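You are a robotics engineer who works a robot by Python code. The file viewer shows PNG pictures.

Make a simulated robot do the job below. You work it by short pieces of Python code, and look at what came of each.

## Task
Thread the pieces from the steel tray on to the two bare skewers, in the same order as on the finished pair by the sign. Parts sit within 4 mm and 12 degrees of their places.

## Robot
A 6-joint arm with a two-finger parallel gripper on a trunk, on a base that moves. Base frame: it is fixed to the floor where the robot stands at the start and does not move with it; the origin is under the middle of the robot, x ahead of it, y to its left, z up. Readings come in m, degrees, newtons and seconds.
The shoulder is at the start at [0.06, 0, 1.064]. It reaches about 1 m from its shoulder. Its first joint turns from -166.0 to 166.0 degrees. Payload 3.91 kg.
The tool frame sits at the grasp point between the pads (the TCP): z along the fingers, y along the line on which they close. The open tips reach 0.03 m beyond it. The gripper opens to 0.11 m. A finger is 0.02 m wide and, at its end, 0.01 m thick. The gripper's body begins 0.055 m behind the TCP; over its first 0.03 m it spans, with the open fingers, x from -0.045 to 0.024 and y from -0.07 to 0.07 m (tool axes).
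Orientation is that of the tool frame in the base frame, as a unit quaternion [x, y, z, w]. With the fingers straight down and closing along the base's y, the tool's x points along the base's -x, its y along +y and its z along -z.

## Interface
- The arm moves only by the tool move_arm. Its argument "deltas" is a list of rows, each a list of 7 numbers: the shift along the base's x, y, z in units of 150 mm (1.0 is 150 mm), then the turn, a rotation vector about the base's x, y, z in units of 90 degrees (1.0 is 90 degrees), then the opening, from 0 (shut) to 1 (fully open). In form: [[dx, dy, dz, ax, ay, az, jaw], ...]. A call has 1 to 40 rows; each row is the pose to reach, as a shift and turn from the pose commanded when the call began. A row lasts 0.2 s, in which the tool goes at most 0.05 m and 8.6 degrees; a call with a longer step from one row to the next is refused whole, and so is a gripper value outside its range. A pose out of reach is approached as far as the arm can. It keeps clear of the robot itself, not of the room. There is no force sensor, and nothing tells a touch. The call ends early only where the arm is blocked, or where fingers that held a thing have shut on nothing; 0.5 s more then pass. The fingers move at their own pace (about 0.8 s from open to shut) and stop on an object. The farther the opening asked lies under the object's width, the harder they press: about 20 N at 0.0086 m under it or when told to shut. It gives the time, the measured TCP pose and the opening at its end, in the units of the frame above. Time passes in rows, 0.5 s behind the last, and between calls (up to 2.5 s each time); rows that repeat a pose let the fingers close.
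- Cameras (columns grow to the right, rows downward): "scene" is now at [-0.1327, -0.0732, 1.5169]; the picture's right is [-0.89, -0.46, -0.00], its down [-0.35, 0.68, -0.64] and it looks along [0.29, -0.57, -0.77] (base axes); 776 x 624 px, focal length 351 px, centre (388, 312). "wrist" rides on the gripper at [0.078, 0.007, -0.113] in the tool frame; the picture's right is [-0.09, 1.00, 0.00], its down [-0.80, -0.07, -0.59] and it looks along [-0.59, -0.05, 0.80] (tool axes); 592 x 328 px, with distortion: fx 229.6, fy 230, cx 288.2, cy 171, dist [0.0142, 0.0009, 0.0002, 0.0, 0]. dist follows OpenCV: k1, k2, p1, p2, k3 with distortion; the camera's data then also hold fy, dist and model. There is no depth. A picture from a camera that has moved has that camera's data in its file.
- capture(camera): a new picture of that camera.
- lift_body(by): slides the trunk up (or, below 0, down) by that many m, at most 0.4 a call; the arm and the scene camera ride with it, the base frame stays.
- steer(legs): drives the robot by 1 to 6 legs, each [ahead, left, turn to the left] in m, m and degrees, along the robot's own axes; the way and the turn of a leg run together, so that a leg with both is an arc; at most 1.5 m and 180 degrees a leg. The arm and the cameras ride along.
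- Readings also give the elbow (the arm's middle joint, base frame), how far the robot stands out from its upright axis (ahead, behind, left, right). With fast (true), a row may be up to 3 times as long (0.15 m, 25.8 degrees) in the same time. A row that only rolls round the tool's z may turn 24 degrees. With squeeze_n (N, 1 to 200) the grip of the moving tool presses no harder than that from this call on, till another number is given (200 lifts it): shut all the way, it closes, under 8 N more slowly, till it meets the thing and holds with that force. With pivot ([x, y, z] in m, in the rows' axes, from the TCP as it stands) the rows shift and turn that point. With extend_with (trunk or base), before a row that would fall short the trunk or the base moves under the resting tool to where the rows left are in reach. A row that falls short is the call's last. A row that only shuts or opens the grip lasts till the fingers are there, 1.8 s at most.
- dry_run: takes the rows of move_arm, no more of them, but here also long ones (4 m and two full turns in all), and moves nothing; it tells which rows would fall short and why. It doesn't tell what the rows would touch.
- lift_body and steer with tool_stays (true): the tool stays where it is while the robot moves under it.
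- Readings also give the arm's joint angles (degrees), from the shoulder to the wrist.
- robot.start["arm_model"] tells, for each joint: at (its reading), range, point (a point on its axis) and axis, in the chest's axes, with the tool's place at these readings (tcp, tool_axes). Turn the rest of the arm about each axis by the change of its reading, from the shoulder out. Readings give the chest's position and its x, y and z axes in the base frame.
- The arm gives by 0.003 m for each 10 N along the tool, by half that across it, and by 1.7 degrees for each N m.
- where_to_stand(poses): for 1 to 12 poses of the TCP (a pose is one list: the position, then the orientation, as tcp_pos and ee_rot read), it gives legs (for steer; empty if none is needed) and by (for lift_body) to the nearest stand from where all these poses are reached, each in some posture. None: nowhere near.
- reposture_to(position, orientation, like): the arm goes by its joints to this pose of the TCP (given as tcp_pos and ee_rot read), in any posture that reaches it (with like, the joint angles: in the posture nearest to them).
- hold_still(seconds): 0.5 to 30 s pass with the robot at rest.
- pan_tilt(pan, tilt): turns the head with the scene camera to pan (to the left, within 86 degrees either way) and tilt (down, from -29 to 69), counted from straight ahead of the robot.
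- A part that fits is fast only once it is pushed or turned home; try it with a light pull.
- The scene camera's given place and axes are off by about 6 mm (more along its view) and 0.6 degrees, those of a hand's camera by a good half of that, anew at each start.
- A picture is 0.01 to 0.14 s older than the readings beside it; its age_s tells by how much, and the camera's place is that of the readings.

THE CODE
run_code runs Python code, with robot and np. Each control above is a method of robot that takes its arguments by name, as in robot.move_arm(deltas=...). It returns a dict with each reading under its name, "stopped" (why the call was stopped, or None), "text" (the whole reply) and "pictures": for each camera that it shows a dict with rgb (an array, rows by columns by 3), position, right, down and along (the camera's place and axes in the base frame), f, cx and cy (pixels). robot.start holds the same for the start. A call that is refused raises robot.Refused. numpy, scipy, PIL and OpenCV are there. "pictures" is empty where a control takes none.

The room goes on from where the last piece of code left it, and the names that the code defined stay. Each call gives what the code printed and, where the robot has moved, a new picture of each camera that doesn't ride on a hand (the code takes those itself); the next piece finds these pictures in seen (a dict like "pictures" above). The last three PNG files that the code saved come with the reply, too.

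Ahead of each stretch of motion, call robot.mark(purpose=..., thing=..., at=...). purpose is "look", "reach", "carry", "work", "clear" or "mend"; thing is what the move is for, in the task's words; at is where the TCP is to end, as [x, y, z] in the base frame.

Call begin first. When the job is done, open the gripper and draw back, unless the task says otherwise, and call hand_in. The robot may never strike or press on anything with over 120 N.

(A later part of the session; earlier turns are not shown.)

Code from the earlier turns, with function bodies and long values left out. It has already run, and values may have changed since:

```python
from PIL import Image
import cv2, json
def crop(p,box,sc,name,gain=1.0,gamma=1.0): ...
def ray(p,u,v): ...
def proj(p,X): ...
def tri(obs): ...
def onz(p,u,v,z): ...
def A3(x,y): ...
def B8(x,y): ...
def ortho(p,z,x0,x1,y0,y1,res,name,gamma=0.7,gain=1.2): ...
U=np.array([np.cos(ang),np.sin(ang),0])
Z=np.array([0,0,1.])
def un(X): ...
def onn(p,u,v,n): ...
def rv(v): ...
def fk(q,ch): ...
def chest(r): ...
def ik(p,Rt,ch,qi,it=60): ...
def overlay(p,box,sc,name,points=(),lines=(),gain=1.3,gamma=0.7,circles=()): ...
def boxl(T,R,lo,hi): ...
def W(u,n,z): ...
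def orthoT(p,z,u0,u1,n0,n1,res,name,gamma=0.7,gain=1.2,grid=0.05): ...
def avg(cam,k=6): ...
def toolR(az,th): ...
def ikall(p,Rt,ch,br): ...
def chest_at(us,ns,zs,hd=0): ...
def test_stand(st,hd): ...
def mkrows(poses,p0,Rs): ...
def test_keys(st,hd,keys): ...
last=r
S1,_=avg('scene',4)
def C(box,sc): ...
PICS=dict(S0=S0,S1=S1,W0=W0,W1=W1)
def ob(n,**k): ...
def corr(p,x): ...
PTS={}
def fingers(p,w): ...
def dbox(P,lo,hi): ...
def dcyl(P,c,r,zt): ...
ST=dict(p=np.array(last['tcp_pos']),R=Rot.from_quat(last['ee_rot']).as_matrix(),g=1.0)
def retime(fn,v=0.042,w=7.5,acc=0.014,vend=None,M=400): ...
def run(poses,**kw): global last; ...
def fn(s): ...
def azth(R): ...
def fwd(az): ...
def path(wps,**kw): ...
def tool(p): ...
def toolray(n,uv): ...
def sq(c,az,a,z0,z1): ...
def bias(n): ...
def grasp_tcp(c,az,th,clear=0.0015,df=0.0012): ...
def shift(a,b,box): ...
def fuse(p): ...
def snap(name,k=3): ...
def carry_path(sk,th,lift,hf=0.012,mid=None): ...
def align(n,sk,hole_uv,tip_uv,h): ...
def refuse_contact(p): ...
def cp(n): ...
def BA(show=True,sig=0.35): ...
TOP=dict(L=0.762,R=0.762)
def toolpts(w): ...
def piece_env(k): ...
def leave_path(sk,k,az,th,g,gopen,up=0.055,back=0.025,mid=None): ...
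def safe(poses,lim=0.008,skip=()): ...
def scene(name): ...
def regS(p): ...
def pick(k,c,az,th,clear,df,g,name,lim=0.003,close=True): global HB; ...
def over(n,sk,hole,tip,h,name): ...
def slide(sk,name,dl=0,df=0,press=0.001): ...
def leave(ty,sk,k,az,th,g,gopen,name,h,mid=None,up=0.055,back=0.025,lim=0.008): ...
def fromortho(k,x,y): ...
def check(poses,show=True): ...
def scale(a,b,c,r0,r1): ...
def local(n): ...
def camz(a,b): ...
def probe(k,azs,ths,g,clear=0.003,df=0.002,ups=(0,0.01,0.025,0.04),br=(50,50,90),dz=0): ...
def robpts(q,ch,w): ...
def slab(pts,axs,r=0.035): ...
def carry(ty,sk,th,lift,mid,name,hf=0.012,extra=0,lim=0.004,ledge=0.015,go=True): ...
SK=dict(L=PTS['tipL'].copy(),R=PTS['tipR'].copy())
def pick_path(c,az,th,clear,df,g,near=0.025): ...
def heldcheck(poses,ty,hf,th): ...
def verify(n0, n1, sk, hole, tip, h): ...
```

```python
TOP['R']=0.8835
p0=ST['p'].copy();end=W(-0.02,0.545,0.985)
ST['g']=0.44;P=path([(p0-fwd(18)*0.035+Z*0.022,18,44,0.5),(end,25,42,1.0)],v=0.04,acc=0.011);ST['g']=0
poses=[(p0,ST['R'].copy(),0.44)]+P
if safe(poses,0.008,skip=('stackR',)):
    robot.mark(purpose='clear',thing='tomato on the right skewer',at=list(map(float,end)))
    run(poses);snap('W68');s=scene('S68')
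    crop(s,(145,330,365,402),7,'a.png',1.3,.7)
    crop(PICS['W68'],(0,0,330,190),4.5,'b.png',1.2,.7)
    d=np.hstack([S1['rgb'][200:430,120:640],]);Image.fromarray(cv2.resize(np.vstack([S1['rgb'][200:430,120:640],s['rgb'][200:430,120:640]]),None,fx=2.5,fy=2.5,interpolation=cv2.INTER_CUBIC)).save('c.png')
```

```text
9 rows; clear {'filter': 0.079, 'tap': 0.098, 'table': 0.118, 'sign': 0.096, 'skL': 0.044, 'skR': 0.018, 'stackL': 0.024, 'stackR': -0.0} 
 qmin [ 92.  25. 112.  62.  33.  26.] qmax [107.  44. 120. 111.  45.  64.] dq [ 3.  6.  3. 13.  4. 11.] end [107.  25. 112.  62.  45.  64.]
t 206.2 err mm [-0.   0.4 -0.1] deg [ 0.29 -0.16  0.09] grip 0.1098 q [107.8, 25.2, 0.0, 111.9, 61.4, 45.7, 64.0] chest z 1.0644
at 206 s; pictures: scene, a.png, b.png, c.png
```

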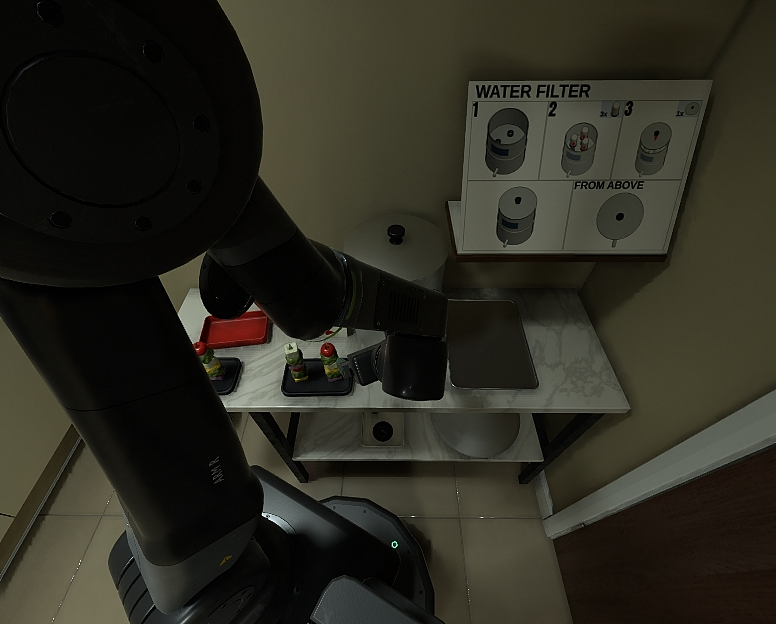

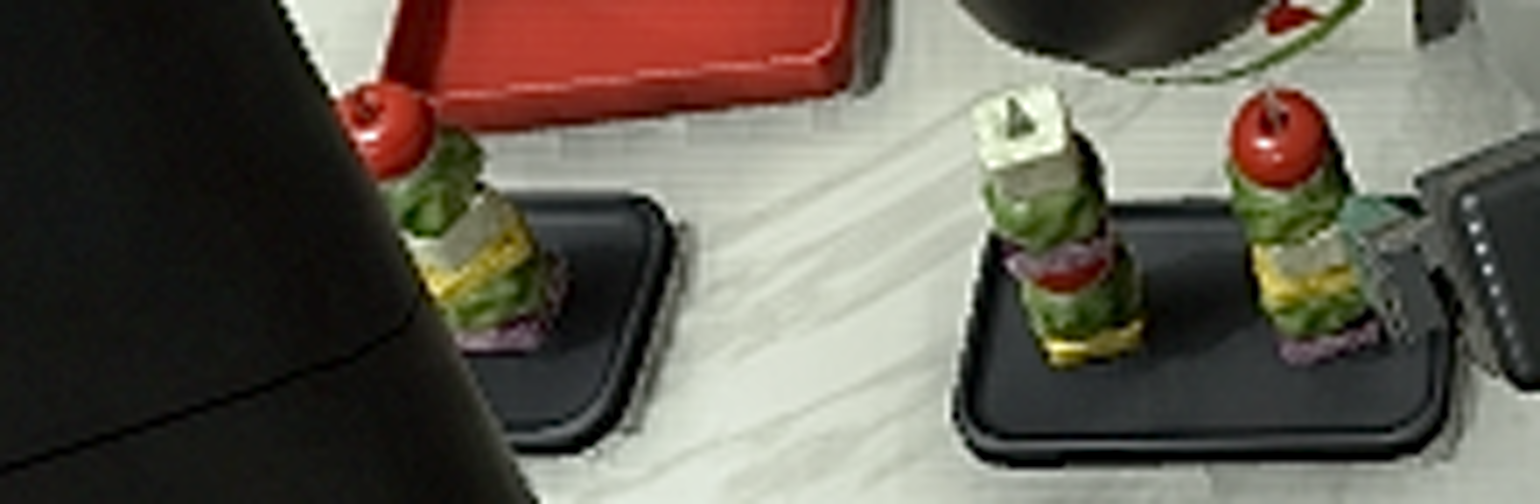

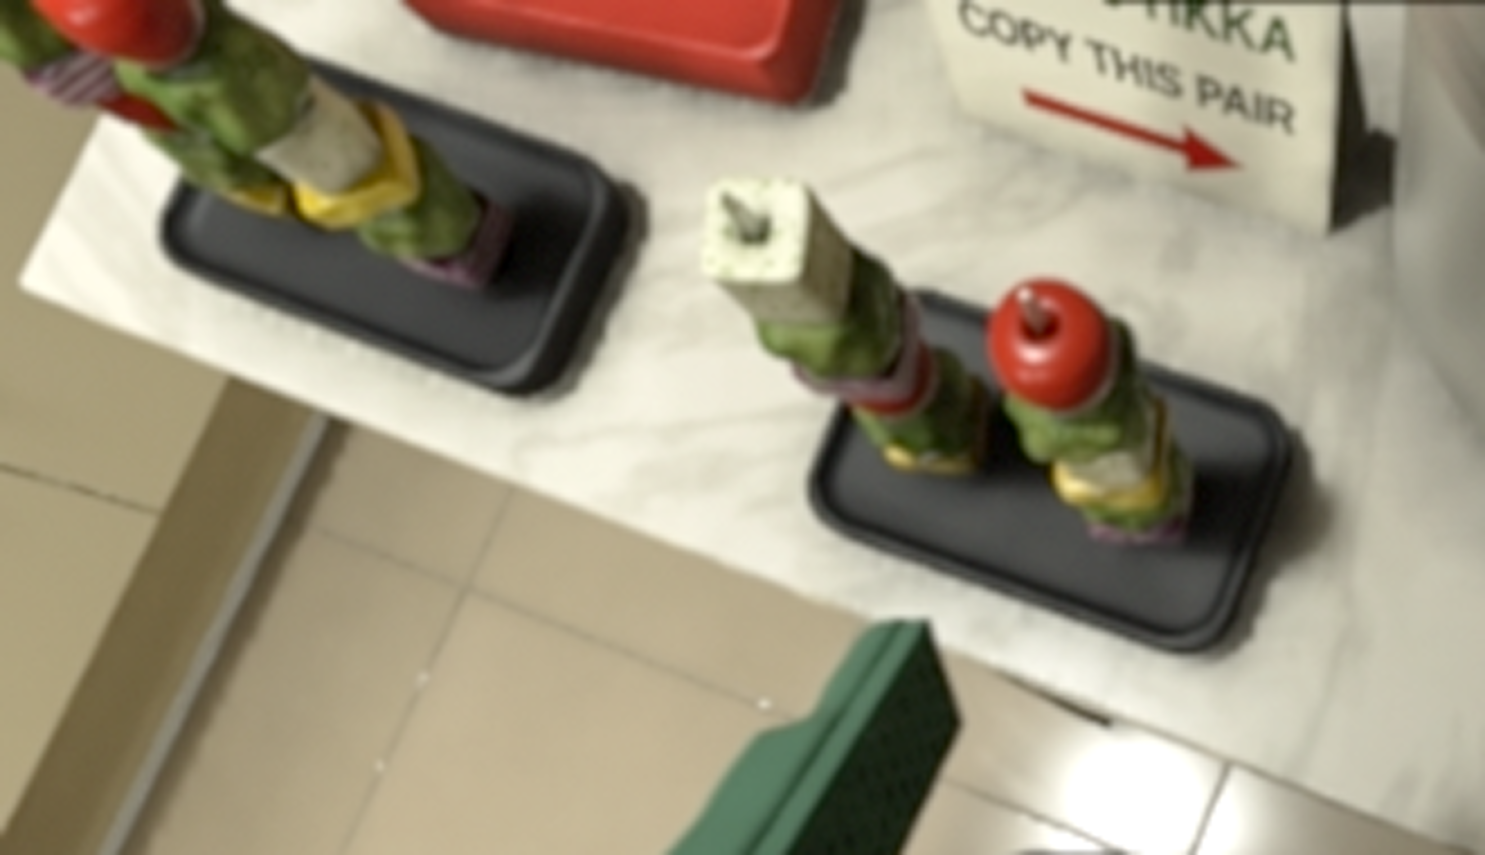

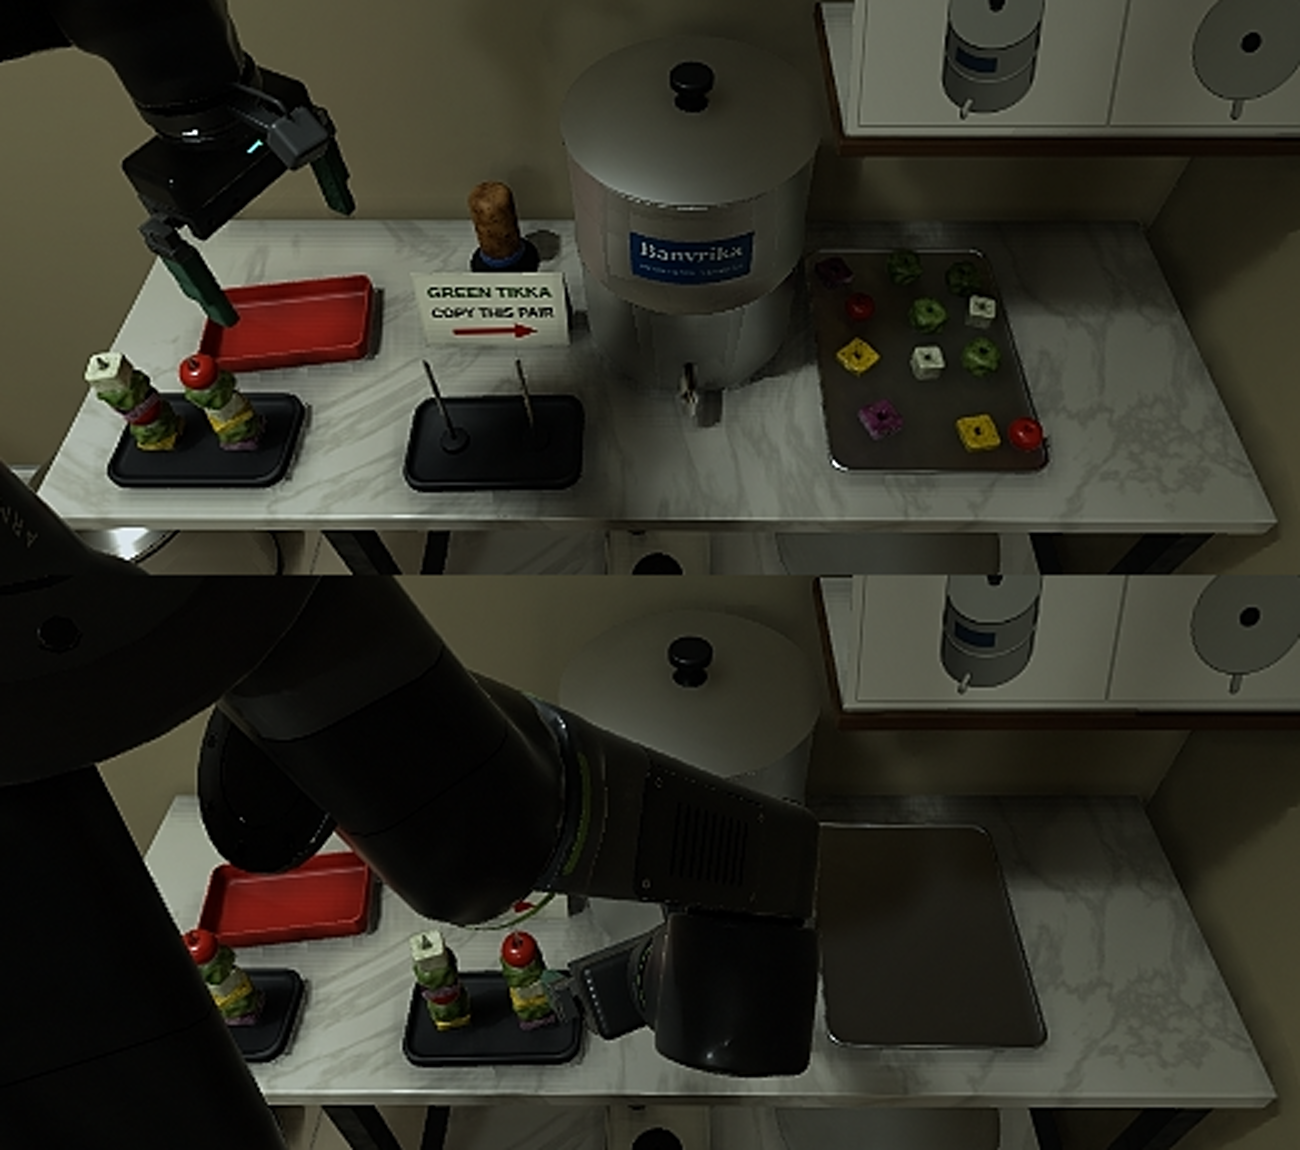

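```python
s=PICS['S68'];sh=shift(S1,s,(470,85,700,260));q=dict(cp('S1'));q['rgb']=s['rgb'];q['cx']+=sh[0];q['cy']+=sh[1]
a=C((145,330),7);b=C((0,0),4.5)
for k,sx,wx in(('L',(1020,126),(756,229)),('R',(1277,121),(1040,320))):
    X,e=tri([(q,*a(*sx)),(cp('W68'),*b(*wx))]);print(k,'top',un(X),e,'skewer',un(SK[k]),'finished pair top z',PTS['ref'+k+'top'][2].round(4))
print('stand shift px',shift(S1,s,(278,385,335,400))-sh,'tray shift px',shift(S1,s,(448,381,545,394))-sh)
```

```text
L top [0.1701 0.6291 0.8799] [0.0003, 0.0003] skewer [0.1709 0.6298 0.8939] finished pair top z 0.8847
R top [0.0903 0.6309 0.8812] [0.0009, 0.0009] skewer [0.0914 0.6312 0.8954] finished pair top z 0.8851
stand shift px [0.1881 0.2998] tray shift px [-1.211   0.0148]
at 206 s; pictures: none, as the robot has not moved
```

```python
def redc(p,guess,r):
    u=proj(p,guess)[0];yy,xx=np.mgrid[:p['rgb'].shape[0],:p['rgb'].shape[1]];im=p['rgb'].astype(float)
    mk=((im[...,0]>1.9*im[...,1])&(im[...,0]>1.9*im[...,2])&(im[...,0]>20)&(np.hypot(xx-u[0],yy-u[1])<r)).astype(np.uint8)
    c=max(cv2.findContours(mk,0,1)[0],key=cv2.contourArea);m=cv2.moments(cv2.convexHull(c));return m['m10']/m['m00'],m['m01']/m['m00']
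g=PTS['refRtop']-Z*0.013
X,e=tri([(cp(n),*redc(cp(n),g,r)) for n,r in(('W6',34),('W13',34),('W18',34),('W30',32),('W45',30),('W60',30),('W1',14))]);print('finished tomato centre',un(X),e)
g=SK['R']-Z*0.024
Y,e=tri([(cp('W68'),*redc(cp('W68'),g,20)),(q,*redc(q,g,10)),(cp('W67'),*redc(cp('W67'),g,32))]);print('my tomato centre',un(Y),e)
def onaxis(p,uv,c):
    o,d=ray(p,*uv);t=((c-o)[:2]@d[:2])/(d[:2]@d[:2]);return un(o+d*t)
print('on skewer axis',onaxis(cp('W68'),redc(cp('W68'),g,20),SK['R']),onaxis(q,redc(q,g,10),SK['R']))
s=regS(PICS['S58'])
overlay(s,(148,335,312,385),9,'a.png',lines=sq(SK['L'],18,.027,.860,.882)+sq(X+U*0.08,-3,.027,.860,.882))
```

```text
finished tomato centre [0.3793 0.631  0.8718] [0.0003, 0.0003, 0.0004, 0.0023, 0.0008, 0.0008, 0.0018]
my tomato centre [0.0916 0.6305 0.8703] [0.0004, 0.0008, 0.0006]
on skewer axis [0.092  0.6305 0.8702] [0.091  0.6314 0.8688]
at 206 s; pictures: a.png
```

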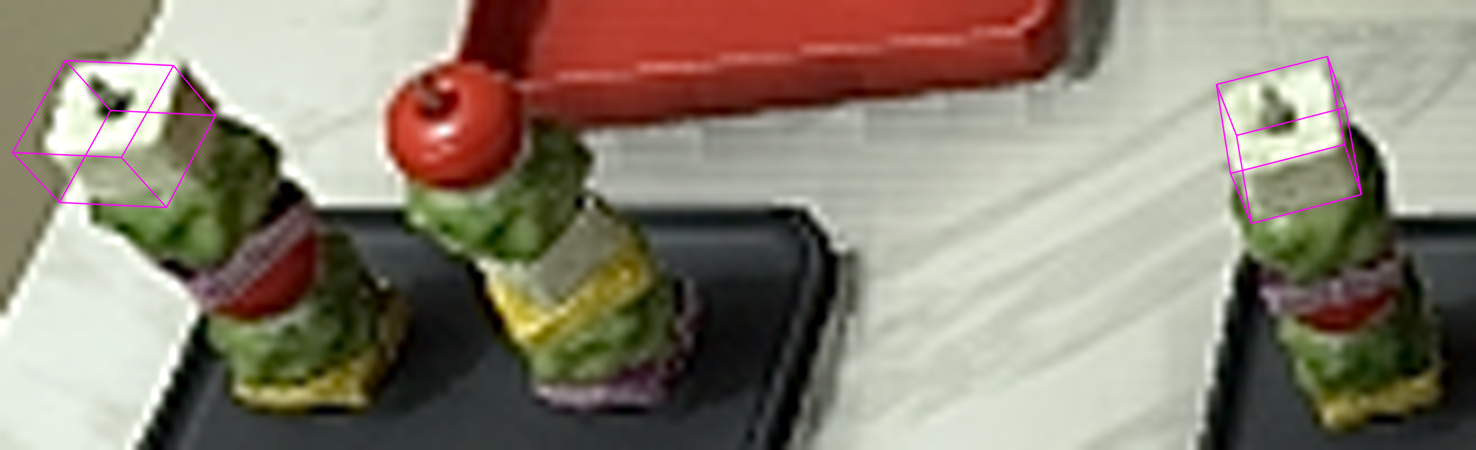

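Request:
hand_in()

```text
Handed in.
```

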